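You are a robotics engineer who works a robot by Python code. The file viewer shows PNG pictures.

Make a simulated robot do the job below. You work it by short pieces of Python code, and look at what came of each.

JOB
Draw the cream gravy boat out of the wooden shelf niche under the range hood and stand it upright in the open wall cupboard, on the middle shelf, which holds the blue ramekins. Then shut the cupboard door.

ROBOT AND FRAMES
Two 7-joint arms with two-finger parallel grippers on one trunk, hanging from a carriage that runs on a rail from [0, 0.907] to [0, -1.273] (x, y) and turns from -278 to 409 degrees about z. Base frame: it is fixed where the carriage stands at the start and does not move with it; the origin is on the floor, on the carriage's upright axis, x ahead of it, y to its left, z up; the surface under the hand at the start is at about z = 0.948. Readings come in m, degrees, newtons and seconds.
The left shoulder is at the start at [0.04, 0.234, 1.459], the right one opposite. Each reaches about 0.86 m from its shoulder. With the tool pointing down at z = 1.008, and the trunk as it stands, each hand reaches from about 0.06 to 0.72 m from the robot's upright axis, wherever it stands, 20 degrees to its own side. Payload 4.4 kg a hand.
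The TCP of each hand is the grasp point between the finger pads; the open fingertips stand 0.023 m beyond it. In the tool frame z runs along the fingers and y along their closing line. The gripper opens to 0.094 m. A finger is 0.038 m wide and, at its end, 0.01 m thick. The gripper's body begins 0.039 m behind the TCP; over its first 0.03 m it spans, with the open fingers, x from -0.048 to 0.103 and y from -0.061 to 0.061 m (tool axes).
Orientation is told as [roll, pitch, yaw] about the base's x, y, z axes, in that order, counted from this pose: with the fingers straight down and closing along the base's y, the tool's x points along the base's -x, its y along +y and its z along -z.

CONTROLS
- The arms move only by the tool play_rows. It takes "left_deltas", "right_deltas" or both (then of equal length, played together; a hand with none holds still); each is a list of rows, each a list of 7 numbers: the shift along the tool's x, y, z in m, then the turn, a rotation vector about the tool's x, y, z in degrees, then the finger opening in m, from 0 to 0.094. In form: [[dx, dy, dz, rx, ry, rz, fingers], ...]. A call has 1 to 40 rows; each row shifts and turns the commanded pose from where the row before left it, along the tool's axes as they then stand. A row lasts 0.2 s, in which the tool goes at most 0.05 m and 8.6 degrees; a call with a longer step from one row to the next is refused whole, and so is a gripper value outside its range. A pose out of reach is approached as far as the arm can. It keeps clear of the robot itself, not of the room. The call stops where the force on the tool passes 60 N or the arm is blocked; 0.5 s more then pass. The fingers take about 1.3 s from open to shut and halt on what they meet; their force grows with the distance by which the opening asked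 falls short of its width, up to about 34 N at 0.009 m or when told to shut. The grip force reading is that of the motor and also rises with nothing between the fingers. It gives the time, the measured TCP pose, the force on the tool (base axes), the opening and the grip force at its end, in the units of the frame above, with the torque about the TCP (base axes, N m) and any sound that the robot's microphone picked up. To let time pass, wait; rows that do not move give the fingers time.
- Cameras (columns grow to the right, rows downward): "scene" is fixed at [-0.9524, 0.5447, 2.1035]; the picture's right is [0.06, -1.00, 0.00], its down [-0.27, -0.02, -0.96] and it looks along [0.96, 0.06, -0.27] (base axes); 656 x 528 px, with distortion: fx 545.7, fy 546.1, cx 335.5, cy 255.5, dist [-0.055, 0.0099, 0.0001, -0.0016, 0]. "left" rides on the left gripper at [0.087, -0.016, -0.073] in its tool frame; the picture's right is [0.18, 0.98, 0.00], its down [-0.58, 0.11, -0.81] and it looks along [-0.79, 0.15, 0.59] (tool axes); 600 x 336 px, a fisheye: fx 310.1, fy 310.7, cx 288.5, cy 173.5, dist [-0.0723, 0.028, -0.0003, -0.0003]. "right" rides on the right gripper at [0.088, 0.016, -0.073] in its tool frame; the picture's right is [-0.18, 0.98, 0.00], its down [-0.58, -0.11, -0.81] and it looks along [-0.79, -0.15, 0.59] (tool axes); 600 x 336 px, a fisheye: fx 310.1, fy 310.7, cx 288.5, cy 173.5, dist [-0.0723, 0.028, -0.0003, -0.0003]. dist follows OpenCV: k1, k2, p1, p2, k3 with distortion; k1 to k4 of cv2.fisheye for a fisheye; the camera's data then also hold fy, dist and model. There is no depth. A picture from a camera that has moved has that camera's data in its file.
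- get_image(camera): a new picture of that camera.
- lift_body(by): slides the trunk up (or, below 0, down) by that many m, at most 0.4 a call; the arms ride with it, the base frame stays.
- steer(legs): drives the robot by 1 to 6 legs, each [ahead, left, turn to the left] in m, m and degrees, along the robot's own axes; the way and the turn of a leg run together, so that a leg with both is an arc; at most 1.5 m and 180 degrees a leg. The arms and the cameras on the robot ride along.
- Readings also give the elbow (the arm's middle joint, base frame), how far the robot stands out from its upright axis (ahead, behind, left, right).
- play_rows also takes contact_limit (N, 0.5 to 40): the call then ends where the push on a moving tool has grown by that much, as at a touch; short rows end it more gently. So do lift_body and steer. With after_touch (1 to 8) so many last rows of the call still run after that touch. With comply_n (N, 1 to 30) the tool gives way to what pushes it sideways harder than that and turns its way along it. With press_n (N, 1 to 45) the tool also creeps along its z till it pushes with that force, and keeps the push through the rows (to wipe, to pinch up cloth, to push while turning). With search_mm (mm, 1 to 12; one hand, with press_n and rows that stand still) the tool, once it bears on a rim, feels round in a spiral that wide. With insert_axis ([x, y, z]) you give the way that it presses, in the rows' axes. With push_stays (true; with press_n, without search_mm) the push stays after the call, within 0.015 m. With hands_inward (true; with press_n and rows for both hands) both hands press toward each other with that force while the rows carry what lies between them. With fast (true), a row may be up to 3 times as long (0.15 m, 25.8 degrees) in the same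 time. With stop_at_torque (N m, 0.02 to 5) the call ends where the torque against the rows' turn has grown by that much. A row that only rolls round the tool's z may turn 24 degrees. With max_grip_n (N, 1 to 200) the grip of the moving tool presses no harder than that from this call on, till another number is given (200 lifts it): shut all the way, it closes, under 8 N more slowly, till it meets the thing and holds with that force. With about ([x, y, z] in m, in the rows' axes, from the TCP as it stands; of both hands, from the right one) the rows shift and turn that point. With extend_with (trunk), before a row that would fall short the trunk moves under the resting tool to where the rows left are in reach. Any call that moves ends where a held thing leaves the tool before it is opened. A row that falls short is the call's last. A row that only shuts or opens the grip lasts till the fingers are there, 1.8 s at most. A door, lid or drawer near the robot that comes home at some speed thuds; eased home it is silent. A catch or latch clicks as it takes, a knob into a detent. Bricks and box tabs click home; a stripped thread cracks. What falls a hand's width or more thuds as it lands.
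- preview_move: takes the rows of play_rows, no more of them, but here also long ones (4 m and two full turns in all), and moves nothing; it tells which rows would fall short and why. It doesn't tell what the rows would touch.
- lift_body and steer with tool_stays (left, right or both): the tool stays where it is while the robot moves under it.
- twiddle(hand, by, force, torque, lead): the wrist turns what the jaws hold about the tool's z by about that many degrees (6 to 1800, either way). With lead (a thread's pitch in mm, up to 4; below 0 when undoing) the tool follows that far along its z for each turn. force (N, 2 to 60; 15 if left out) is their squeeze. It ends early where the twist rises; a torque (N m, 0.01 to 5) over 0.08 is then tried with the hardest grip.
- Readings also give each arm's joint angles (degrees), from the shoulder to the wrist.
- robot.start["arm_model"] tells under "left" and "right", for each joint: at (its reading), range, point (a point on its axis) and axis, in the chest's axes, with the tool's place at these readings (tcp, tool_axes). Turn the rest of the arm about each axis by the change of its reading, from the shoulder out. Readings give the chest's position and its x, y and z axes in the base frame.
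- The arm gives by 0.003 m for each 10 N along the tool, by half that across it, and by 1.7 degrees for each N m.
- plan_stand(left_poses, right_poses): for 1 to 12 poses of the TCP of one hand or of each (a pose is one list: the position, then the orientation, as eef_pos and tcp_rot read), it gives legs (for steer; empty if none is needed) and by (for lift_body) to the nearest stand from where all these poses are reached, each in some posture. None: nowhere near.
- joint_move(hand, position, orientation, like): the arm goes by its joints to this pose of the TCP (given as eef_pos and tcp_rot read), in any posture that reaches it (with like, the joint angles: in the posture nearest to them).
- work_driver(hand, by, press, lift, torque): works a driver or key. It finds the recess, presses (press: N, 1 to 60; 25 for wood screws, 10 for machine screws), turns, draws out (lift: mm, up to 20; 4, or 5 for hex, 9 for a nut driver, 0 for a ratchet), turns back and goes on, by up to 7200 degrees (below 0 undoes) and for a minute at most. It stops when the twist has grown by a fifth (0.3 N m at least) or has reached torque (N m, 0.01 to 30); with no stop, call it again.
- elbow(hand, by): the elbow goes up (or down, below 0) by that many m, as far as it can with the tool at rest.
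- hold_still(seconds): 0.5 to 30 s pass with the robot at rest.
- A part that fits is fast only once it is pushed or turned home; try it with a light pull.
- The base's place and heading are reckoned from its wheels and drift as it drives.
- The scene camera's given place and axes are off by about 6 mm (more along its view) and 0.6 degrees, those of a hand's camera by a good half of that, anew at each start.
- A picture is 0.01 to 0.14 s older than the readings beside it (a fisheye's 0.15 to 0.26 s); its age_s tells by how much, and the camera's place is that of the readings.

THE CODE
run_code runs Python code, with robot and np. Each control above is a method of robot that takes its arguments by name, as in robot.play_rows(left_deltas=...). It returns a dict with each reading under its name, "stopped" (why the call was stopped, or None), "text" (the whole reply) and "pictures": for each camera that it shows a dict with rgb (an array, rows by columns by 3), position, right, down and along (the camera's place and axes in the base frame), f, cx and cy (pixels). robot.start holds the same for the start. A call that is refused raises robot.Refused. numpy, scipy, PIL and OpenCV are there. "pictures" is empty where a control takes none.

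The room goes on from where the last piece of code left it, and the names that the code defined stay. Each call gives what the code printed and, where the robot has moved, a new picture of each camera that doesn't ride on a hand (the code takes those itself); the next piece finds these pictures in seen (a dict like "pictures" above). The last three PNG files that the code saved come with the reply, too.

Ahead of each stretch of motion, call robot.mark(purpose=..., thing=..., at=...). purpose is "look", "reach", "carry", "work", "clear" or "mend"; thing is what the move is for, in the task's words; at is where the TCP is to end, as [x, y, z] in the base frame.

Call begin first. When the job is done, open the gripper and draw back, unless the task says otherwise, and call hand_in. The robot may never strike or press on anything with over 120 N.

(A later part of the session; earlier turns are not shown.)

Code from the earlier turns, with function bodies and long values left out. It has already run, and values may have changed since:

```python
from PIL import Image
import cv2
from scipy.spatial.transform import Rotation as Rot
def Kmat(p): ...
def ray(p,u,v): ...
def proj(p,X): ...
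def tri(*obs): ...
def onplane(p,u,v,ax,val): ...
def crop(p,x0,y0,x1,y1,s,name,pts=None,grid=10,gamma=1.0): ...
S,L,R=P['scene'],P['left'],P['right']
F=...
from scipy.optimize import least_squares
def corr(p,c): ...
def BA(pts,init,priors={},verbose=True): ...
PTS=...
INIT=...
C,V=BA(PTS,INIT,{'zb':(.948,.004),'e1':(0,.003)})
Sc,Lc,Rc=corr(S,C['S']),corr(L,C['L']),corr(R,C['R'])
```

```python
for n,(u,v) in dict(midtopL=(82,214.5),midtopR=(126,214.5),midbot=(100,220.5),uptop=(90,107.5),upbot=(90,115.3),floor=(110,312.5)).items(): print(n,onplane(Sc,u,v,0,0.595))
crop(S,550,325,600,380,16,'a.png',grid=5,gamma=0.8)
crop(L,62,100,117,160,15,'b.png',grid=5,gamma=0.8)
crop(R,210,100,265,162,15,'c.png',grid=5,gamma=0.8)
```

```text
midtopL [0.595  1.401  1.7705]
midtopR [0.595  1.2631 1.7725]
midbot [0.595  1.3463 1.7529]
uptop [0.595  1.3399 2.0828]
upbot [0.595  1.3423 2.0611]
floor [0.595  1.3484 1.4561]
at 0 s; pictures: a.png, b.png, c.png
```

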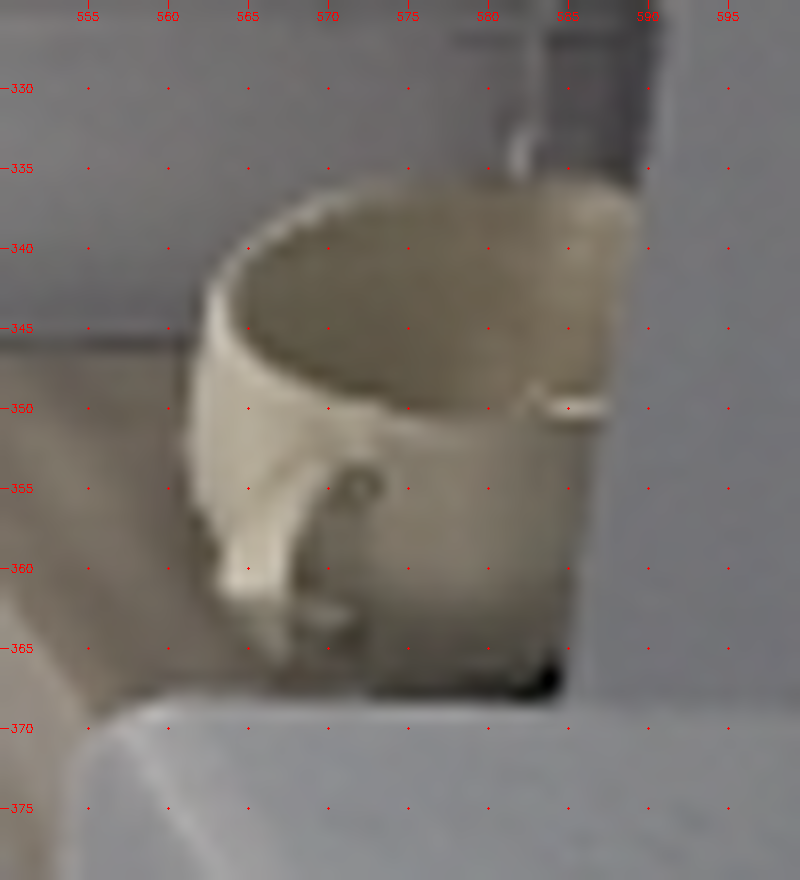

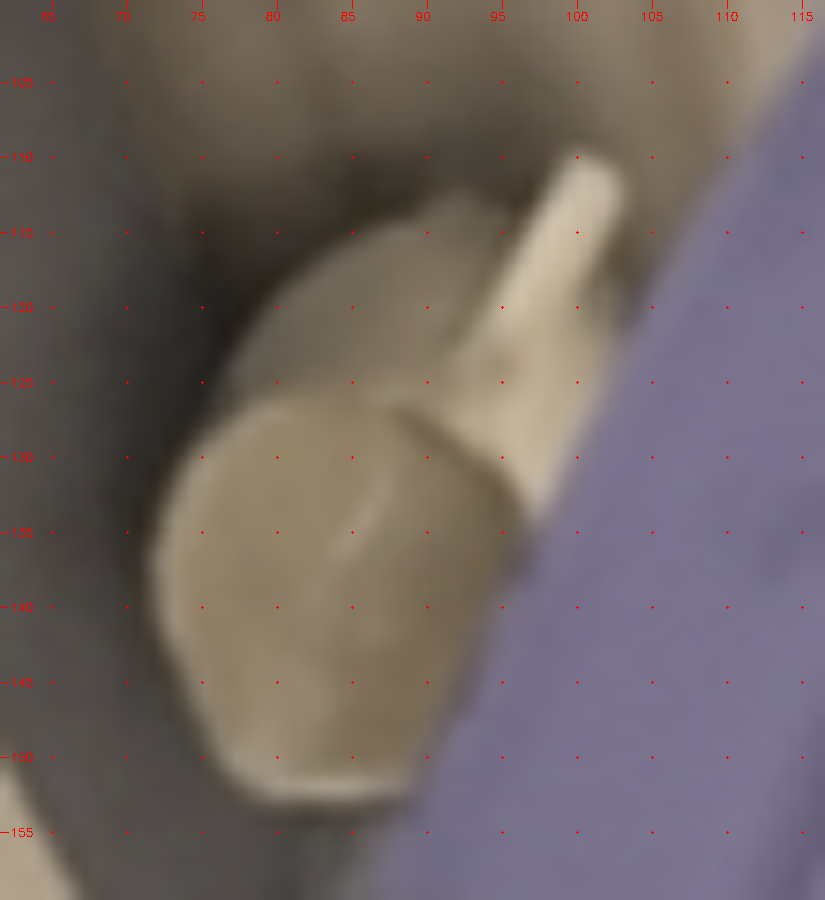

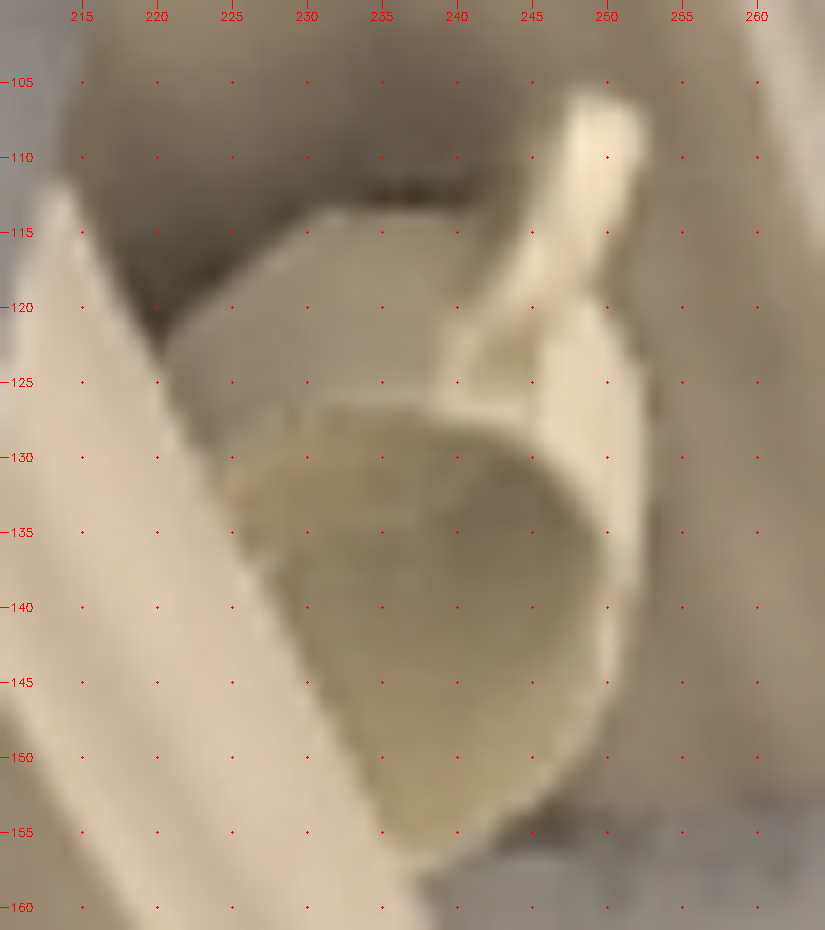

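```python
rimS=[(563,343),(565,340),(570,337.3),(577,336),(585,335.7),(586,350),(577,350.7),(570,349.7),(565,347)]
rimL=[(72.3,137),(75,129.5),(80,126.3),(87,126),(92,128.5),(96.5,133),(88,152),(82,152.3),(77,150.5),(74,144)]
rimR=[(225,130),(231,126.7),(238,127),(245,129),(250,135),(250,145),(247,151.5),(242,155.5),(237,157.5)]
im=np.full((700,2100,3),255,np.uint8)
for i,z in enumerate([1.315,1.325,1.335]):
    for p,rim,col in [(Sc,rimS,(255,0,0)),(Lc,rimL,(0,160,0)),(Rc,rimR,(0,0,255))]:
        for u,v in rim:
            X=onplane(p,u,v,2,z); cv2.circle(im,(int(700*i+350-(X[1]+.16)*3500),int(350-(X[0]-.73)*3500)),4,col,-1)
    for g in range(-5,6):
        cv2.line(im,(700*i+350+70*g,0),(700*i+350+70*g,700),(220,220,220),1);cv2.line(im,(0,350+70*g),(2100,350+70*g),(220,220,220),1)
Image.fromarray(im).save('a.png')
print(tri((Sc,565.2,360.5),(Lc,101,111.5),(Rc,250,107.5)))
print(tri((Sc,571,352.5),(Lc,93,125),(Rc,242,125)))
print(tri((Sc,588,336.5),(Lc,77.5,151)))
```

```text
(array([ 0.6599, -0.1013,  1.3043]), [0.0025, 0.0046, 0.0031])
(array([ 0.7009, -0.1334,  1.3151]), [0.0014, 0.0025, 0.0032])
(array([ 0.8152, -0.2323,  1.3226]), [0.0008, 0.0008])
at 0 s; pictures: none, as the robot has not moved
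```

View /workdir/runs/start0/a.png

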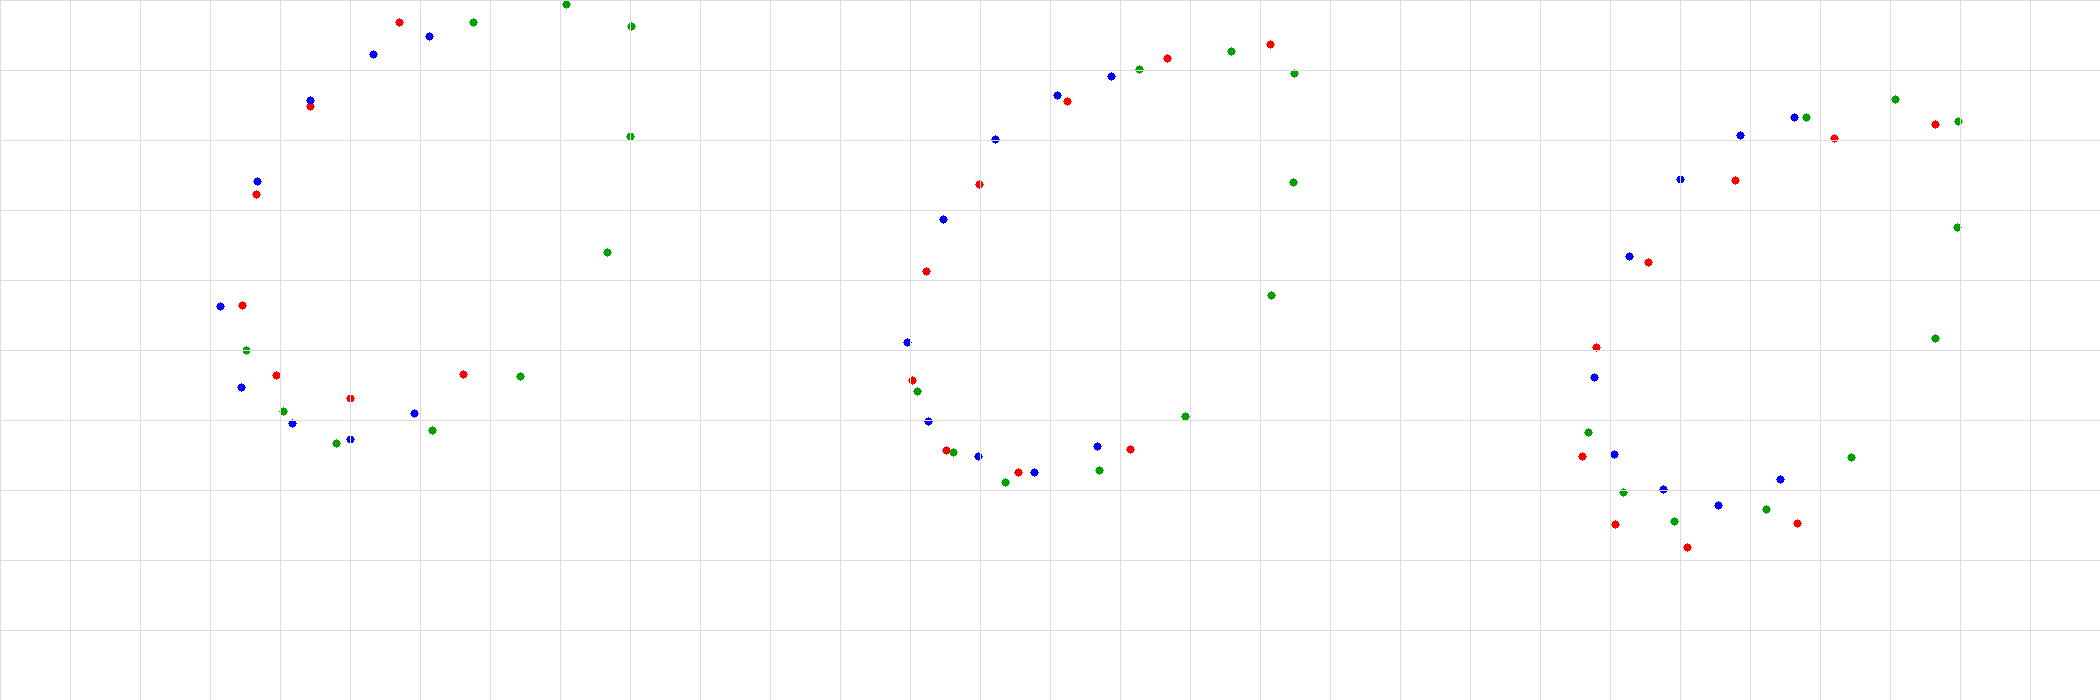

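```python
np.set_printoptions(suppress=True,precision=4,linewidth=160)
AM=robot.start['arm_model']
R0=np.diag([-1.,1,-1])
def rpy2R(r): return Rot.from_euler('xyz',r,degrees=True).as_matrix()@R0
def R2rpy(Rm): return Rot.from_matrix(Rm@R0.T).as_euler('xyz',degrees=True)
def Rhp(h,p,up=True):
    h,p=np.radians([h,p]);z=np.array([np.cos(h)*np.cos(p),np.sin(h)*np.cos(p),-np.sin(p)])
    x=np.array([np.cos(h)*np.sin(p),np.sin(h)*np.sin(p),np.cos(p)])*(1 if up else -1)
    return np.stack([x,np.cross(z,x),z],1)
def rod(a,t):
    K=np.array([[0,-a[2],a[1]],[a[2],0,-a[0]],[-a[1],a[0],0]]);return np.eye(3)+np.sin(t)*K+(1-np.cos(t))*K@K
def fk(q,chest=(0,0,1.4598),hand='left'):
    m=AM[hand];Rm=np.eye(3);t=np.array(chest,float);pts=[]
    for i in range(7):
        p=np.array(m['point'][i]);a=np.array(m['axis'][i]);a=a/np.linalg.norm(a)
        pts.append(Rm@p+t);Ri=rod(a,np.radians(q[i]-m['at'][i]));t=t+Rm@(p-Ri@p);Rm=Rm@Ri
    return Rm@m['tcp']+t,Rm@np.array(m['tool_axes']).T,np.array(pts)
RG=np.array(AM['left']['range'])
def ik(pos,Rm,q0,chest=(0,0,1.4598),w=1e-4,elb=None):
    def f(q):
        p,Rq,pts=fk(q,chest)
        r=np.r_[(p-pos)*3,Rot.from_matrix(Rq@Rm.T).as_rotvec(),w*(q-q0)]
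        if elb is not None: r=np.r_[r,0.05*(pts[3]-elb)]
        return r
    s=least_squares(f,np.clip(q0,RG[:,0]+1.1,RG[:,1]-1.1),bounds=(RG[:,0]+1,RG[:,1]-1),max_nfev=60)
    return s.x,np.linalg.norm(s.fun[:6])
def sols(pos,Rm,chest,n=40):
    rng=np.random.default_rng(0);out=[]
    for i in range(n):
        q,e=ik(np.array(pos),Rm,rng.uniform(RG[:,0],RG[:,1]),chest,w=1e-5)
        if e<3e-3 and all(np.abs(q-o).max()>18 for o in out): out.append(q)
    for q in sorted(out,key=lambda q:(q[5]>0,q[0])): print('  ',q.round(0),'elbow',fk(q,chest)[2][3].round(2))
for n,pos,Rm,ch in [('grasp',(0.672,-0.112,1.297),Rhp(-40,15),(0,0,1.46)),('carry',(0.14,0.56,1.33),Rhp(20,15),(0,0,1.46)),('prepl',(0.34,1.2,1.85),Rhp(0,15),(0,.85,1.46)),('place',(0.64,1.18,1.82),Rhp(0,15),(0,.85,1.46))]:
    print(n);sols(pos,Rm,ch,30)
```

```text
grasp
   [ 37. -22. -13.  79.  17. -50. 155.] elbow [0.27 0.09 1.2 ]
   [  60.    7.  -63.   79.   19.  -35. -144.] elbow [0.37 0.25 1.28]
   [  74.   11.  -86.   79.   11.  -30. -113.] elbow [0.4  0.28 1.36]
   [  92.    8. -114.   79.   -3.  -28.  -70.] elbow [0.41 0.26 1.46]
   [ 108.   -4. -143.   79.  -17.  -33.  -24.] elbow [0.4  0.19 1.55]
   [  46.   -4.  -38.   79. -159.   42.    5.] elbow [0.32 0.19 1.22]
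   [  56.    5.  -57.   79. -160.   36.   28.] elbow [0.36 0.24 1.26]
   [  65.    9.  -71.   79. -163.   33.   47.] elbow [0.38 0.27 1.31]
carry
   [-11.   9.  97. 142.  76. -89. 155.] elbow [-0.03  0.32  1.1 ]
   [  13.   13.  105.  142.   70. -114.  148.] elbow [0.11 0.35 1.11]
   [  51.  146. -113.  142.  -80.  -40.  -16.] elbow [-0.2   0.47  1.64]
   [ 139.   48.   95.  142.  -70. -114.    3.] elbow [0.19 0.53 1.63]
   [ -65.   12.   76.  142. -101.   30.  -10.] elbow [-0.28  0.34  1.3 ]
   [ -38.    8.   86.  142. -101.   60.  -18.] elbow [-0.18  0.32  1.17]
   [  13.   13.  105.  142. -110.  114.  -32.] elbow [0.11 0.35 1.11]
   [  51.  146. -113.  142.  100.   40.  164.] elbow [-0.2   0.47  1.64]
prepl
   [  12.  123.   49.  107.  100.  -69. -137.] elbow [0.01 1.38 1.68]
   [  26.  135.   25.  107.  112.  -54. -142.] elbow [-0.05  1.34  1.72]
   [ 122.   51.  -35.  107.   69. -114. -141.] elbow [0.24 1.37 1.61]
   [ -5. 118.  72. 107. -88.  80.  44.] elbow [0.07 1.4  1.66]
   [ 13. 124.  47. 107. -80.  68.  43.] elbow [0.01 1.38 1.69]
   [ 31. 146.  11. 107. -53.  42.  29.] elbow [-0.09  1.29  1.75]
   [ 122.   51.  -35.  107. -110.  114.   39.] elbow [0.24 1.37 1.61]
   [ 139.   60.  -60.  107. -100.  100.   43.] elbow [0.17 1.39 1.63]
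place
   [ -32.  141.   60.   71.   89.  -48. -144.] elbow [0.22 1.3  1.71]
   [ 99.   4.  11.  71.  -1. -96. 168.] elbow [0.4  1.11 1.55]
   [ 101.   22.  -18.   71.   27.  -91. -171.] elbow [0.38 1.22 1.55]
   [107. -12.  39.  71. -28. -91. 149.] elbow [0.39 1.03 1.59]
   [ 122.   41.  -70.   71.   62.  -70. -150.] elbow [0.29 1.31 1.63]
   [143. -22. 110.  71. -78. -57. 123.] elbow [0.26 0.97 1.74]
   [-28. 143.  52.  71. -86.  44.  36.] elbow [0.21 1.29 1.73]
   [106. -11.  37.  71. 154.  92. -29.] elbow [0.39 1.03 1.59]
   [ 106.   31.  -37.   71. -138.   84.   19.] elbow [0.35 1.26 1.58]
   [ 141.   41. -106.   71.  -99.   54.   36.] elbow [0.24 1.31 1.69]
   [157. -13. 140.  71.  79.  39. -57.] elbow [0.21 1.02 1.79]
at 0 s; pictures: none, as the robot has not moved
```

```python
from scipy.spatial.transform import Slerp, RotationSpline
from scipy.interpolate import CubicSpline, PchipInterpolator
BOX=dict(hood=((.39,-.28,1.811),(.89,1.05,2.6)),legL=((.396,.866,.94),(.48,1.042,1.82)),legR=((.396,-.27,.94),(.48,-.092,1.82)),
 panL=((.4,1.017,.94),(.89,1.042,1.82)),panR=((.4,-.27,.94),(.89,-.245,1.82)),
 sR1=((.48,-.25,1.2),(.89,-.092,1.252)),sR2=((.48,-.25,1.506),(.89,-.092,1.56)),sL1=((.48,.866,1.2),(.89,1.02,1.252)),sL2=((.48,.866,1.506),(.89,1.02,1.56)),
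 counter=((.22,-2,0),(.89,3,.95)),wall=((.884,-2,0),(1,3,3)),door=((.219,1.068,1.446),(.585,1.092,2.5)),dh=((.24,1.028,1.475),(.256,1.07,1.63)),
 doorL=((.565,1.397,1.446),(.585,2.2,2.5)),dhL=((.525,1.42,1.475),(.57,1.435,1.63)),cfloor=((.585,1.05,1.44),(.89,1.75,1.46)),cmid=((.595,1.05,1.752),(.89,1.75,1.772)),ctop=((.595,1.05,2.061),(.89,1.75,2.083)),cside=((.585,1.04,1.44),(.89,1.09,2.5)))
def spheres(q,chest,boat=None):
    p,Rm,J=fk(q,chest);o=[]
    for t in np.linspace(0,1,6):o.append(('up',J[1]*(1-t)+J[3]*t,.055))
    o.append(('elb',J[3],.08))
    for t in np.linspace(0,1,7):o.append(('fore',J[3]*(1-t)+J[5]*t,.047))
    o.append(('wr',J[5],.062))
    for y in(-.045,0,.045):
        for x in(-.028,.028):o.append(('body',p+Rm@[x,y,-.059],.02))
    o.append(('cam',p+Rm@[.087,-.016,-.08],.03))
    if boat is not None:
        for c,r in boat:o.append(('boat',p+Rm@c,r))
    return o
def clear(q,chest,boat=None,skip=()):
    best=(9,'','')
    for n,c,r in spheres(q,chest,boat):
        for k,(lo,hi) in BOX.items():
            if k in skip: continue
            d=np.linalg.norm(np.maximum(0,np.maximum(np.array(lo)-c,c-np.array(hi))))-r
            if d<best[0]:best=(round(d,3),n,k)
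    return best
def state():
    return robot.get_image(camera='scene')
def pose(r): return np.array(r['left_eef_pos']),rpy2R(r['left_tcp_rot'])
def to_rows(poses,g):
    rows=[];g=np.broadcast_to(g,len(poses)-1)
    for (p0,Ra),(p1,Rb),gi in zip(poses[:-1],poses[1:],g):
        rows.append([*map(float,Ra.T@(p1-p0)),*map(float,Rot.from_matrix(Ra.T@Rb).as_rotvec(degrees=True)),float(gi)])
    return rows
def path(way,v=.03,w=6.,ease=True):
    Ps=np.array([a for a,b in way],float);Rs=Rot.from_matrix(np.array([b for a,b in way]))
    d=np.maximum(np.linalg.norm(np.diff(Ps,axis=0),axis=1)/v,np.degrees((Rs[:-1].inv()*Rs[1:]).magnitude())/w)
    T=np.r_[0,np.cumsum(d)];cs=PchipInterpolator(T,Ps);rs=RotationSpline(T,Rs) if len(way)>2 else Slerp(T,Rs)
    tt=np.linspace(0,T[-1],400);pp=cs(tt);rr=rs(tt)
    s=np.r_[0,np.cumsum(np.maximum(np.linalg.norm(np.diff(pp,axis=0),axis=1)/v,np.degrees((rr[:-1].inv()*rr[1:]).magnitude())/w))]
    n=1
    while True:
        k=np.arange(n);sp=np.minimum(1,np.minimum(k+1,n-k)/3) if ease else np.ones(n)
        if sp.sum()>=s[-1]:break
        n+=1
    ts=np.interp(np.r_[0,np.cumsum(sp)]/sp.sum()*s[-1],s,tt)
    return [(cs(t),rs(t).as_matrix()) for t in ts]
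st=robot.start
q0=np.array(st['left_joint angles']);CH=(0,0,1.4598)
Rg=Rhp(-40,15);G=np.array([0.672,-0.112,1.297])
for back in (0.13,0.25):
  pre=G-Rg[:,2]*back
  for seed in ([74,11,-86,79,11,-30,-113],[56,5,-57,79,-160,36,28]):
    q1,e=ik(pre,Rg,np.array(seed,float));print(back,pre,q1.round(0),e)
    for t in np.linspace(0,1,7):
        q=q0*(1-t)+q1*t;p,Rm,J=fk(q);u=(pre-st['left_eef_pos']);u/=np.linalg.norm(u);dd=p-st['left_eef_pos']
        print('   ',p.round(2),Rm[:,2].round(2),J[3].round(2),round(np.linalg.norm(dd-u*(u@dd)),2),clear(q,CH))
ps=path([pose(st),(G-Rg[:,2]*.13,Rg)],.04,8)
r=robot.preview_move(left_deltas=to_rows(ps,.094));print(len(ps),r)
```

```text
0.13 [ 0.5758 -0.0313  1.3306] [  74.   28.  -84.  110.   11.  -44. -111.] 3.539722386728525e-05
    [0.21 0.32 1.76] [ 0.  0. -1.] [-0.05  0.44  1.76] 0.0 (np.float64(0.121), 'wr', 'hood')
    [0.28 0.39 1.71] [ 0.28 -0.6  -0.75] [-0.04  0.54  1.66] 0.11 (np.float64(0.078), 'body', 'hood')
    [0.37 0.43 1.66] [ 0.46 -0.86 -0.23] [0.01 0.6  1.55] 0.21 (np.float64(0.08), 'body', 'hood')
    [0.49 0.42 1.58] [ 0.59 -0.79  0.17] [0.09 0.61 1.45] 0.27 (np.float64(0.154), 'cam', 'hood')
    [0.59 0.31 1.49] [ 0.71 -0.66  0.25] [0.19 0.57 1.38] 0.26 (np.float64(0.225), 'cam', 'hood')
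    [0.62 0.14 1.41] [ 0.77 -0.64  0.06] [0.29 0.49 1.35] 0.16 (np.float64(0.223), 'body', 'legR')
    [ 0.58 -0.03  1.33] [ 0.74 -0.62 -0.26] [0.37 0.38 1.36] 0.0 (np.float64(0.045), 'body', 'legR')
0.13 [ 0.5758 -0.0313  1.3306] [  49.   20.  -53.  110. -160.   51.   33.] 3.6534268044769384e-05
    [0.21 0.32 1.76] [ 0.  0. -1.] [-0.05  0.44  1.76] 0.0 (np.float64(0.121), 'wr', 'hood')
    [0.28 0.46 1.68] [ 0.22 -0.1  -0.97] [-0.02  0.54  1.66] 0.18 (np.float64(0.076), 'body', 'hood')
    [0.37 0.54 1.55] [ 0.35 -0.14 -0.93] [0.03 0.6  1.55] 0.33 (np.float64(0.076), 'wr', 'hood')
    [0.47 0.52 1.41] [ 0.46 -0.15 -0.87] [0.1  0.6  1.43] 0.4 (np.float64(0.2), 'wr', 'hood')
    [0.56 0.4  1.31] [ 0.59 -0.21 -0.78] [0.19 0.56 1.33] 0.37 (np.float64(0.292), 'body', 'wall')
    [0.61 0.2  1.28] [ 0.72 -0.36 -0.58] [0.27 0.46 1.26] 0.23 (np.float64(0.232), 'elb', 'counter')
    [ 0.58 -0.03  1.33] [ 0.74 -0.62 -0.26] [0.32 0.34 1.24] 0.0 (np.float64(0.045), 'body', 'legR')
0.25 [0.487  0.0432 1.3617] [  74.   43.  -83.  132.   12.  -51. -109.] 5.3521383515827567e-05
    [0.21 0.32 1.76] [ 0.  0. -1.] [-0.05  0.44  1.76] 0.0 (np.float64(0.121), 'wr', 'hood')
    [0.27 0.37 1.71] [ 0.26 -0.56 -0.79] [-0.05  0.53  1.67] 0.09 (np.float64(0.085), 'body', 'hood')
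    [0.35 0.39 1.65] [ 0.44 -0.84 -0.31] [-0.01  0.59  1.58] 0.16 (np.float64(0.083), 'body', 'hood')
    [0.44 0.37 1.59] [ 0.56 -0.82  0.09] [0.05 0.61 1.49] 0.2 (np.float64(0.148), 'cam', 'hood')
    [0.51 0.29 1.52] [ 0.68 -0.7   0.22] [0.14 0.59 1.42] 0.19 (np.float64(0.196), 'cam', 'hood')
    [0.53 0.16 1.44] [ 0.76 -0.65  0.06] [0.24 0.54 1.38] 0.12 (np.float64(0.239), 'body', 'legR')
    [0.49 0.04 1.36] [ 0.74 -0.62 -0.26] [0.32 0.47 1.38] 0.0 (np.float64(0.113), 'body', 'legR')
0.25 [0.487  0.0432 1.3617] [  45.   32.  -49.  132. -157.   60.   38.] 5.5754106268855866e-05
    [0.21 0.32 1.76] [ 0.  0. -1.] [-0.05  0.44  1.76] 0.0 (np.float64(0.121), 'wr', 'hood')
    [0.27 0.44 1.67] [ 0.15 -0.04 -0.99] [-0.03  0.54  1.67] 0.17 (np.float64(0.081), 'wr', 'hood')
    [0.34 0.51 1.55] [ 0.26 -0.04 -0.96] [0.01 0.59 1.57] 0.29 (np.float64(0.077), 'wr', 'hood')
    [0.42 0.48 1.43] [ 0.39 -0.05 -0.92] [0.08 0.61 1.46] 0.34 (np.float64(0.177), 'wr', 'hood')
    [0.49 0.38 1.34] [ 0.56 -0.14 -0.82] [0.15 0.58 1.36] 0.31 (np.float64(0.276), 'wr', 'hood')
    [0.52 0.22 1.32] [ 0.72 -0.34 -0.61] [0.22 0.51 1.29] 0.18 (np.float64(0.257), 'elb', 'counter')
    [0.49 0.04 1.36] [ 0.74 -0.62 -0.26] [0.29 0.42 1.24] 0.0 (np.float64(0.113), 'body', 'legR')
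22 {'stopped': None, 'text': 'left hand would fall short: row 18, 19, 20, 21 (row 18: joint 1, 2 at its end (1 is at the shoulder); short by 0.014 m and 3.0 degrees; another posture of the arm reaches the last pose; with extend_with the robot looks for a place from which the rows are in reach)', 'left hand would fall short': 'row 18, 19, 20, 21 (row 18: joint 1, 2 at its end (1 is at the shoulder); short by 0.014 m and 3.0 degrees; another posture of the arm reaches the last pose; with extend_with the robot looks for a place from which the rows are in reach)', 'pictures': {}}
at 0 s; pictures: scene
```

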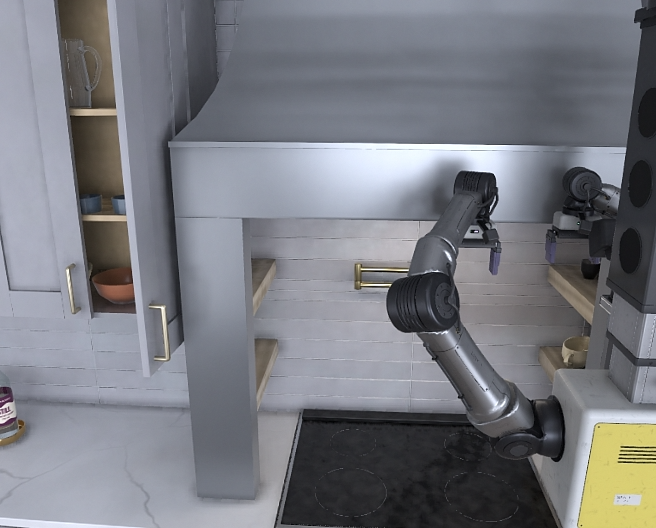

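```python
def jac(q,chest):
    p,Rm,_=fk(q,chest);J=np.zeros((6,7))
    for i in range(7):
        d=np.zeros(7);d[i]=.01;p2,R2,_=fk(q+d,chest);W=R2@Rm.T
        J[:,i]=np.r_[p2-p,(W[2,1]-W[1,2])/2,(W[0,2]-W[2,0])/2,(W[1,0]-W[0,1])/2]/np.radians(.01)
    return p,Rm,J
def follow(q,poses,chest,kc=0.0):
    q=np.array(q,float);out=[]
    mid=RG.mean(1);hr=(RG[:,1]-RG[:,0])/2
    for pos,Rt in poses:
        for it in range(5):
            p,Rm,J=jac(q,chest);e=np.r_[pos-p,Rot.from_matrix(Rt@Rm.T).as_rotvec()]
            Ji=J.T@np.linalg.inv(J@J.T+1e-5*np.eye(6))
            g=np.radians(np.maximum(0,RG[:,0]+15-q)-np.maximum(0,q-RG[:,1]+15))*.5-kc*(q-mid)/hr
            q=np.clip(q+np.degrees(Ji@e+(np.eye(7)-Ji@J)@g*(it<3)),RG[:,0],RG[:,1])
        p,Rm,_=fk(q,chest);out.append((q.copy(),np.linalg.norm(p-pos)))
    return out
def show(out,chest,step=4,boat=None,skip=()):
    for i,(q,e) in enumerate(out):
        if i%step==0 or i==len(out)-1:
            p,_,J=fk(q,chest);c=clear(q,chest,boat,skip);print('  ',i,q.round(0),p.round(2),'el',J[3].round(2),'err %.3f'%e,float(c[0]),c[1:])
CH2=(0,.85,1.46)
for seed in ([74,11,-86,79,11,-30,-113],[56,5,-57,79,-160,36,28]):
  for hc in (30,):
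    print('seed',seed,hc)
    o=follow(seed,path([(G,Rg),((.55,.03,1.32),Rg),((.42,.4,1.32),Rhp(-5,15)),((.14,.66,1.32),Rhp(hc,15))],.045,8,False),CH,.02);show(o,CH)
    o=follow(o[-1][0],path([((.14,1.51,1.32),Rhp(hc,15)),((.28,1.45,1.62),Rhp(10,15)),((.34,1.25,1.86),Rhp(-10,15)),((.64,1.18,1.82),Rhp(-5,15))],.045,8,False),CH2,.02);show(o,CH2,skip=('cmid',))
```

```text
seed [74, 11, -86, 79, 11, -30, -113] 30
   0 [  74.   11.  -86.   79.   11.  -30. -112.] [ 0.67 -0.11  1.3 ] el [0.4  0.28 1.36] err 0.000 0.013 ('body', 'sR1')
   4 [  72.   37.  -85.  116.    9.  -41. -109.] [0.56 0.02 1.32] el [0.34 0.43 1.36] err 0.000 0.089 ('body', 'legR')
   8 [  65.   63.  -81.  134.    3.  -42. -104.] [0.49 0.18 1.32] el [0.22 0.56 1.38] err 0.000 0.24 ('body', 'legR')
   12 [ 54.  90. -75. 139.  -9. -39. -87.] [0.44 0.35 1.32] el [0.07 0.61 1.45] err 0.000 0.335 ('elb', 'legL')
   16 [ 51. 115. -86. 140. -33. -39. -57.] [0.35 0.5  1.32] el [-0.06  0.59  1.54] err 0.000 0.327 ('body', 'legL')
   20 [  60.  135. -104.  134.  -55.  -32.  -34.] [0.21 0.61 1.32] el [-0.18  0.52  1.57] err 0.000 0.317 ('body', 'legL')
   22 [  64.  144. -110.  129.  -68.  -28.  -21.] [0.14 0.66 1.32] el [-0.22  0.48  1.58] err 0.000 0.351 ('cam', 'legL')
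   0 [  62.  143. -110.  129.  -69.  -30.  -19.] [0.14 1.51 1.32] el [-0.21  1.33  1.58] err 0.000 0.124 ('up', 'door')
   4 [ 54. 147. -77. 129. -62.  -9.  -8.] [0.23 1.49 1.47] el [-0.2   1.31  1.64] err 0.006 0.124 ('up', 'door')
   8 [ 59. 140. -45. 119. -56.  23.  -2.] [0.28 1.44 1.64] el [-0.18  1.34  1.62] err 0.000 0.124 ('up', 'door')
   12 [ 48. 134. -11. 108. -49.  42.   4.] [0.31 1.34 1.78] el [-0.13  1.36  1.65] err 0.000 0.124 ('up', 'door')
   16 [ 23. 138.  15.  98. -45.  42.  11.] [0.38 1.22 1.86] el [-0.04  1.33  1.73] err 0.000 0.078 ('body', 'door')
   20 [ -6. 145.  28.  83. -57.  33.  22.] [0.55 1.19 1.84] el [0.1  1.28 1.77] err 0.000 0.034 ('body', 'door')
   22 [-22. 147.  36.  70. -63.  32.  23.] [0.64 1.19 1.82] el [0.18 1.27 1.75] err 0.009 0.037 ('body', 'door')
seed [56, 5, -57, 79, -160, 36, 28] 30
   0 [  55.    5.  -56.   79. -160.   37.   27.] [ 0.67 -0.11  1.3 ] el [0.36 0.24 1.26] err 0.000 0.013 ('body', 'sR1')
   4 [  41.   24.  -46.  116. -156.   51.   26.] [0.56 0.02 1.32] el [0.29 0.37 1.21] err 0.000 0.089 ('body', 'legR')
   8 [  23.   44.  -27.  134. -153.   51.   29.] [0.49 0.18 1.32] el [0.17 0.49 1.21] err 0.000 0.188 ('elb', 'counter')
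   12 [ -11.   55.   10.  139. -152.   46.   34.] [0.44 0.35 1.32] el [0.03 0.54 1.25] err 0.000 0.271 ('elb', 'counter')
   16 [ -39.   41.   47.  140. -142.   43.   23.] [0.35 0.5  1.32] el [-0.11  0.5   1.24] err 0.000 0.327 ('body', 'legL')
   20 [ -54.   26.   70.  134. -122.   36.    6.] [0.21 0.61 1.32] el [-0.21  0.43  1.26] err 0.000 0.317 ('body', 'legL')
   22 [ -55.   19.   79.  129. -110.   37.   -6.] [0.14 0.66 1.32] el [-0.24  0.39  1.26] err 0.000 0.351 ('cam', 'legL')
   0 [ -52.   19.   79.  129. -110.   39.   -7.] [0.14 1.51 1.32] el [-0.23  1.24  1.25] err 0.000 0.124 ('up', 'door')
   4 [ -51.   43.   94.  129. -105.   58.    9.] [0.22 1.49 1.48] el [-0.16  1.36  1.3 ] err 0.000 0.124 ('up', 'door')
   8 [-47.  70. 107. 119. -96.  75.  15.] [0.28 1.44 1.64] el [-0.04  1.45  1.4 ] err 0.000 0.124 ('up', 'door')
   12 [-33.  96. 108. 108. -90.  89.  23.] [0.31 1.34 1.78] el [0.07 1.45 1.52] err 0.000 0.124 ('up', 'door')
   16 [-26. 116.  94.  98. -87.  80.  30.] [0.38 1.22 1.86] el [0.12 1.41 1.63] err 0.000 0.078 ('body', 'door')
   20 [-32. 130.  77.  83. -93.  59.  32.] [0.55 1.19 1.84] el [0.19 1.35 1.68] err 0.000 0.034 ('body', 'door')
   22 [-38. 138.  71.  70. -91.  50.  29.] [0.64 1.18 1.82] el [0.23 1.31 1.69] err 0.000 0.028 ('body', 'door')
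at 0 s; pictures: none, as the robot has not moved
```

```python
p_,R_=pose(st)
CT={k:R_.T@(np.array(Lc[k])-(p_ if k=='position' else 0)) for k in('position','right','down','along')}
def vcam(p,Rm):
    q=dict(L);q.update({k:Rm@v+(np.array(p) if k=='position' else 0) for k,v in CT.items()});return q
key=[(0.66,-0.101,1.304),(0.70,-.133,1.325),(.815,-.232,1.325),(.752,-.173,1.252)]
for pos,h,pt in [((.51,.08,1.43),-35,-3),((.49,.07,1.43),-38,-3),((.48,.07,1.42),-38,-4),((.48,.09,1.43),-38,-4)]:
    pos=np.array(pos);Rm=Rhp(h,pt)
    q1,e=ik(pos,Rm,np.array([74,45,-75,130,10,-40,-112.]));dev=0;cl=[]
    for t in np.linspace(0,1,21):
        q=q0*(1-t)+q1*t;p,_,J=fk(q);u=(pos-p_);u/=np.linalg.norm(u);dd=p-p_;dev=max(dev,np.linalg.norm(dd-u*(u@dd)));cl.append(clear(q,CH))
    print(pos,q1.round(0),dev.round(3),min(cl),proj(vcam(pos,Rm),key).round(0).tolist())
```

```text
[0.51 0.08 1.43] [  66.   46.  -69.  132.   -3.  -47. -105.] 0.187 (np.float64(0.067), 'body', 'hood') [[316.0, 94.0], [319.0, 59.0], [319.0, 20.0], [306.0, 78.0]]
[0.49 0.07 1.43] [  65.   46.  -70.  135.   -2.  -47. -105.] 0.184 (np.float64(0.07), 'body', 'hood') [[289.0, 84.0], [292.0, 50.0], [295.0, 13.0], [283.0, 70.0]]
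[0.48 0.07 1.42] [  62.   46.  -69.  136.   -6.  -47. -105.] 0.185 (np.float64(0.071), 'body', 'hood') [[285.0, 77.0], [288.0, 44.0], [292.0, 10.0], [279.0, 66.0]]
[0.48 0.09 1.43] [  64.   50.  -68.  137.   -4.  -45. -104.] 0.172 (np.float64(0.072), 'body', 'hood') [[296.0, 80.0], [298.0, 49.0], [299.0, 14.0], [288.0, 69.0]]
at 0 s; pictures: none, as the robot has not moved
```

```python
pos=np.array([.50,.06,1.425]);Rm=Rhp(-39,-3)
q1,e=ik(pos,Rm,np.array([66,45,-70,134,0,-47,-106.]))
robot.mark(purpose='reach',thing='cream gravy boat',at=pos.tolist())
r=robot.joint_move(hand='left',position=pos.tolist(),orientation=R2rpy(Rm).tolist(),like=q1.tolist())
print(r['text'])
def snap(c='left',name='l.png'):
    rr=robot.get_image(camera=c);p=rr['pictures'][c];p['cam']=c[0].upper()
    if name: Image.fromarray(p['rgb']).resize((p['rgb'].shape[1]*2,p['rgb'].shape[0]*2),Image.LANCZOS).save(name)
    return p
L1=snap()
```

```text
clock: 4.2
left_eef_pos: [0.5007, 0.0597, 1.4259]
left_tcp_rot: [178.6, 86.8, -40.2]
left_ft_force: [-0.4, -0.4, -0.6]
left_ft_torque: [-0.03, 0.0, 0.0]
left_opening: 0.0942
left_grasp_force: 0.1
left_joint angles: [77.8, 46.2, -84.3, 132.1, -9.6, -46.2, -91.5]
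left_elbow: [0.3166, 0.4831, 1.4014]
right_eef_pos: [0.3055, 0.0572, 1.7626]
right_tcp_rot: [0.0, 0.0, -0.1]
right_ft_force: [-0.2, -0.1, -0.4]
right_ft_torque: [0.01, 0.0, 0.0]
right_opening: 0.0944
right_grasp_force: 0.0
right_joint angles: [143.3, 3.0, -78.3, 69.8, -39.8, 115.3, -95.2]
right_elbow: [0.2606, -0.2231, 1.763]
trunk travel left (down, up): [-0.596, 0.174]
robot x, y, heading: [-0.0, -0.0018, -0.1]
stands out: [0.555, 0.094, 0.552, 0.299]
chest position: [0.0001, -0.0003, 1.4595]
chest axes: [[1.0, 0.0, 0.0], [0.0, 1.0, 0.0], [0.0, 0.0, 1.0]]
at 4 s; pictures: scene, l.png
```

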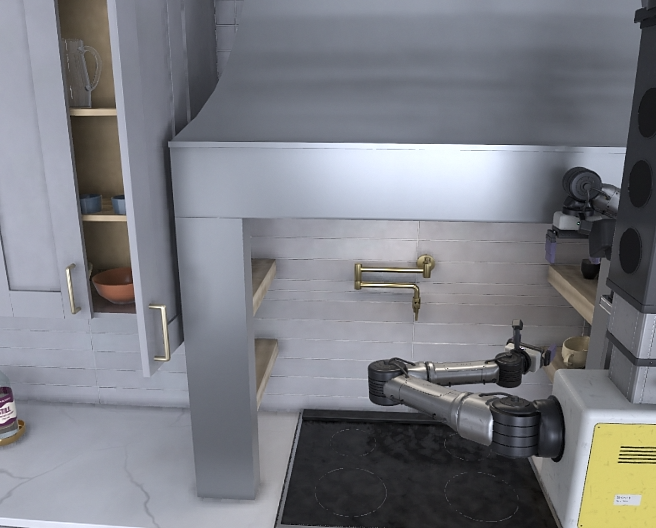

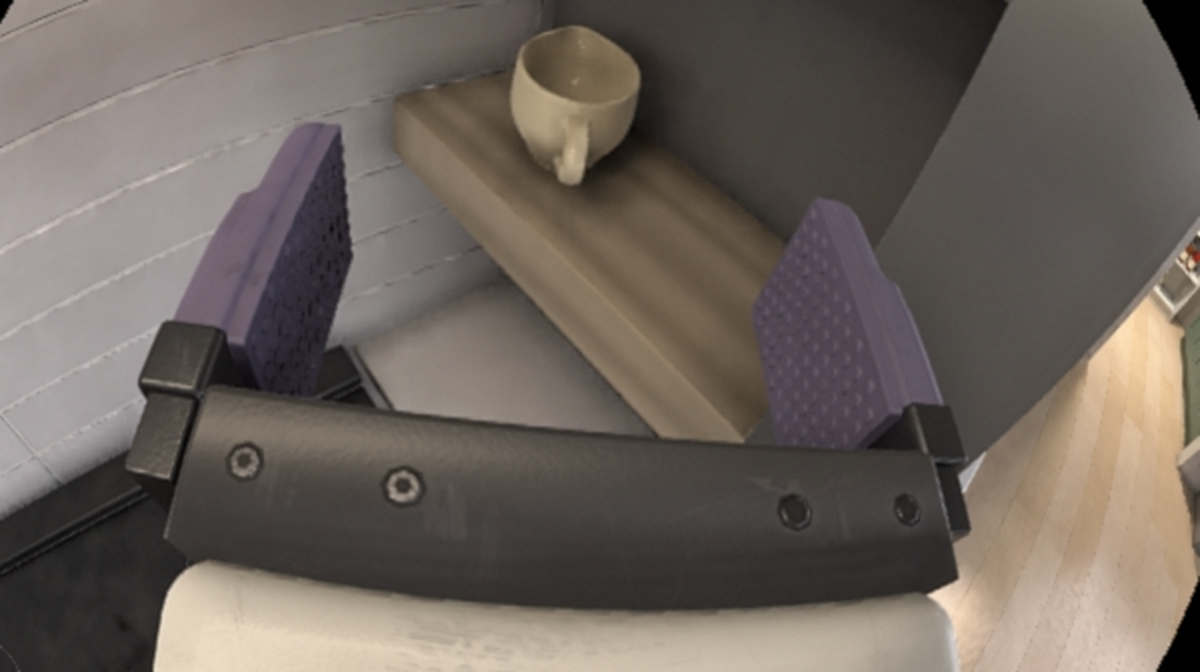

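```python
S1=snap('scene',None)
L1c=corr(L1,C['L'])
crop(L1c,240,0,335,105,10,'a.png',pts=key,grid=5,gamma=.7)
crop(L1c,160,0,450,230,4,'b.png',pts=[(V['xw'],V['ysr'],V['zs1'])]+[(x,V['ysr'],V['zs1']-d) for x in np.arange(.5,.88,.04) for d in(0,.053)],grid=10,gamma=.6)
crop(S1,490,310,600,395,9,'c.png',grid=5,gamma=.8)
```

```text
at 4 s; pictures: a.png, b.png, c.png
```

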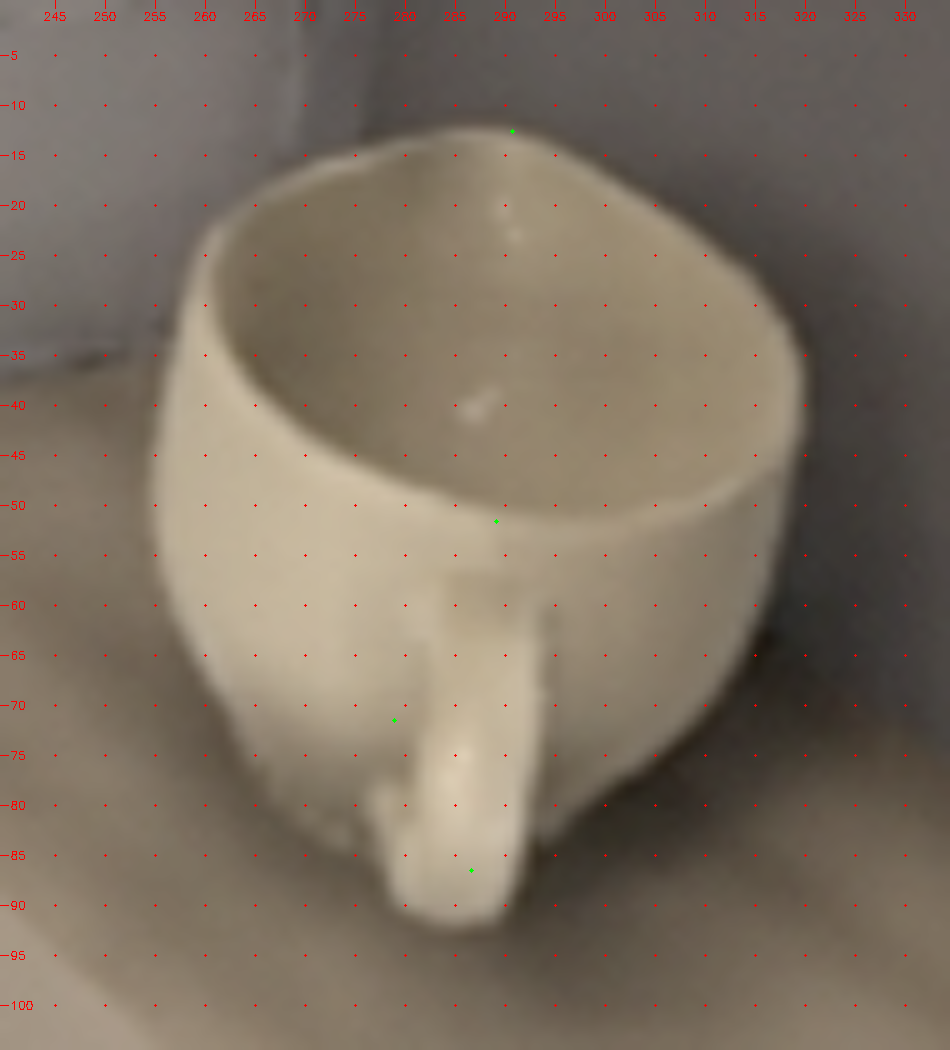

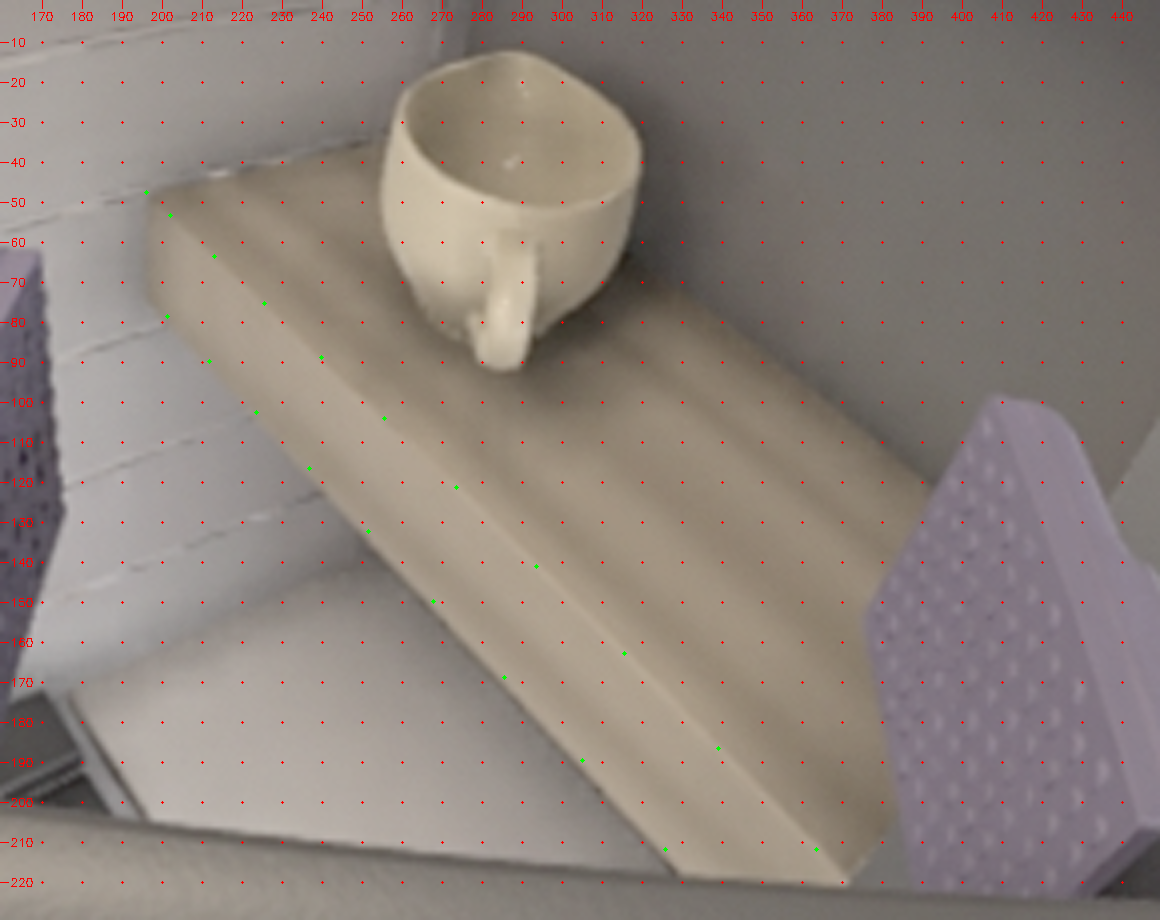

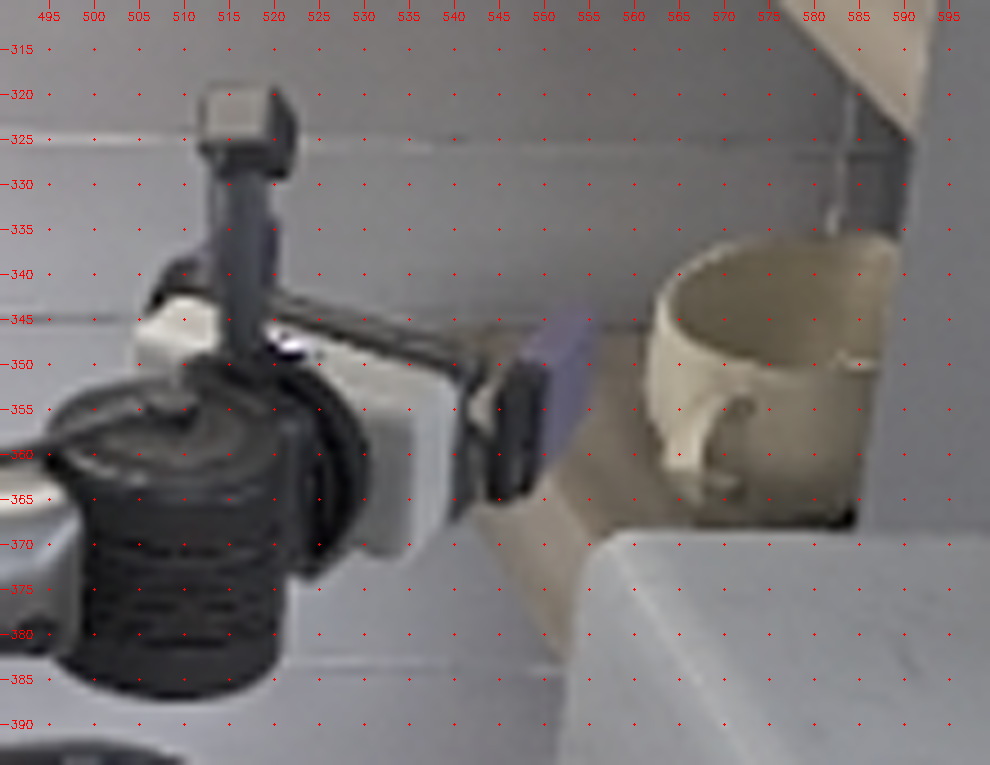

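```python
a=onplane(L1c,288,12.5,2,1.324);b=onplane(L1c,289,51,2,1.325);c=onplane(L1c,286,86,2,1.303)
l_=onplane(L1c,259,27,2,1.325);r_=onplane(L1c,320,37,2,1.325)
print(a,b,c,l_,r_,np.linalg.norm(l_-r_),np.degrees(np.arctan2(*(a-c)[[1,0]])),np.degrees(np.arctan2(*(b-c)[[1,0]])))
hd=-39.5;u=np.array([np.cos(np.radians(hd)),np.sin(np.radians(hd)),0]);nrm=np.array([-u[1],u[0],0])
B0=b.copy()
# rectify each view on the handle plane
ss,zz=np.meshgrid(np.linspace(-.08,.04,480),np.linspace(1.35,1.24,440))
X=B0[None]*[1,1,0]+ss.reshape(-1,1)*u+zz.reshape(-1,1)*[0,0,1]
ims=[]
for p in (Sc,Rc,Lc):
    uv=proj(p,X).astype(np.float32);im=cv2.remap(p['rgb'],uv[:,0].reshape(ss.shape),uv[:,1].reshape(ss.shape),cv2.INTER_CUBIC)
    for i in range(0,480,40):
        for j in range(0,440,40):cv2.circle(im,(i,j),1,(255,0,0),-1)
    for i in range(0,480,80):cv2.putText(im,str(int(-80+i/4)),(i,12),0,.4,(255,0,0))
    for j in range(40,440,80):cv2.putText(im,'%.2f'%(1.35-j/4000),(0,j),0,.4,(255,0,0))
    ims.append(im)
Image.fromarray(np.hstack(ims)).save('d.png')
```

```text
[ 0.8188 -0.2292  1.324 ] [ 0.7014 -0.1339  1.325 ] [ 0.6623 -0.1021  1.303 ] [ 0.7796 -0.1412  1.325 ] [ 0.7218 -0.2112  1.325 ] 0.09077907247818737 -39.081452130038706 -39.1214314440207
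at 4 s; pictures: d.png
```

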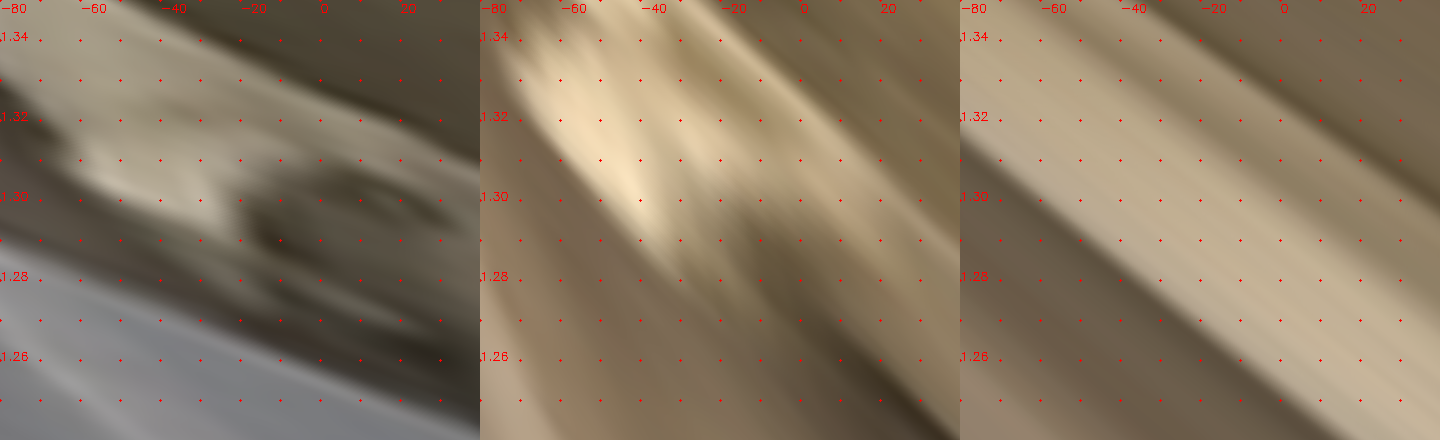

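```python
hd=-39.2;u=np.array([np.cos(np.radians(hd)),np.sin(np.radians(hd)),0]);nrm=np.array([-u[1],u[0],0])
Rg=Rhp(hd,15);G=B0-0.031*u;G[2]=1.299
pre=G-Rg[:,2]*.055+[0,0,.006]
ps=path([pose(r),(pre,Rg)],.025,5)
rows=to_rows(ps,np.linspace(.088,.05,len(ps)-1))
print(len(rows),robot.preview_move(left_deltas=rows)['text'])
def brief(r):
    for k in ['stopped','clock','left_eef_pos','left_tcp_rot','left_ft_force','left_ft_torque','left_opening','left_grasp_force','left_joint angles','left_elbow','robot x, y, heading','chest position','stands out']: print(k,r.get(k))
    for k in r:
        if k not in robot.start: print(k,r[k])
robot.mark(purpose='reach',thing='cream gravy boat',at=G.tolist())
r=robot.play_rows(left_deltas=rows);brief(r)
L2=snap();L2c=corr(L2,C['L'])
hp=[B0*[1,1,0]+s*u+[0,0,z] for s,z in[(0,1.325),(-.01,1.316),(-.025,1.318),(-.038,1.31),(-.042,1.298)]]
crop(L2c,190,0,400,140,5,'a.png',pts=hp,gamma=.7)
```

```text
11 every row is in reach
stopped None
clock 6.9
left_eef_pos [0.6356, -0.0816, 1.3178]
left_tcp_rot [-0.2, 74.8, 140.6]
left_ft_force [-0.4, -0.2, -0.6]
left_ft_torque [-0.01, 0.0, -0.02]
left_opening 0.0497
left_grasp_force 0.0
left_joint angles [82.1, 18.1, -95.4, 92.4, 7.8, -36.0, -98.4]
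left_elbow [0.403, 0.3201, 1.4073]
robot x, y, heading [-0.0, -0.0018, -0.1]
chest position [0.0002, -0.0002, 1.4595]
stands out [0.679, 0.094, 0.387, 0.299]
left joints allow a turn about the tool's z of [150.0, -210.0]
at 7 s; pictures: scene, l.png, a.png
```

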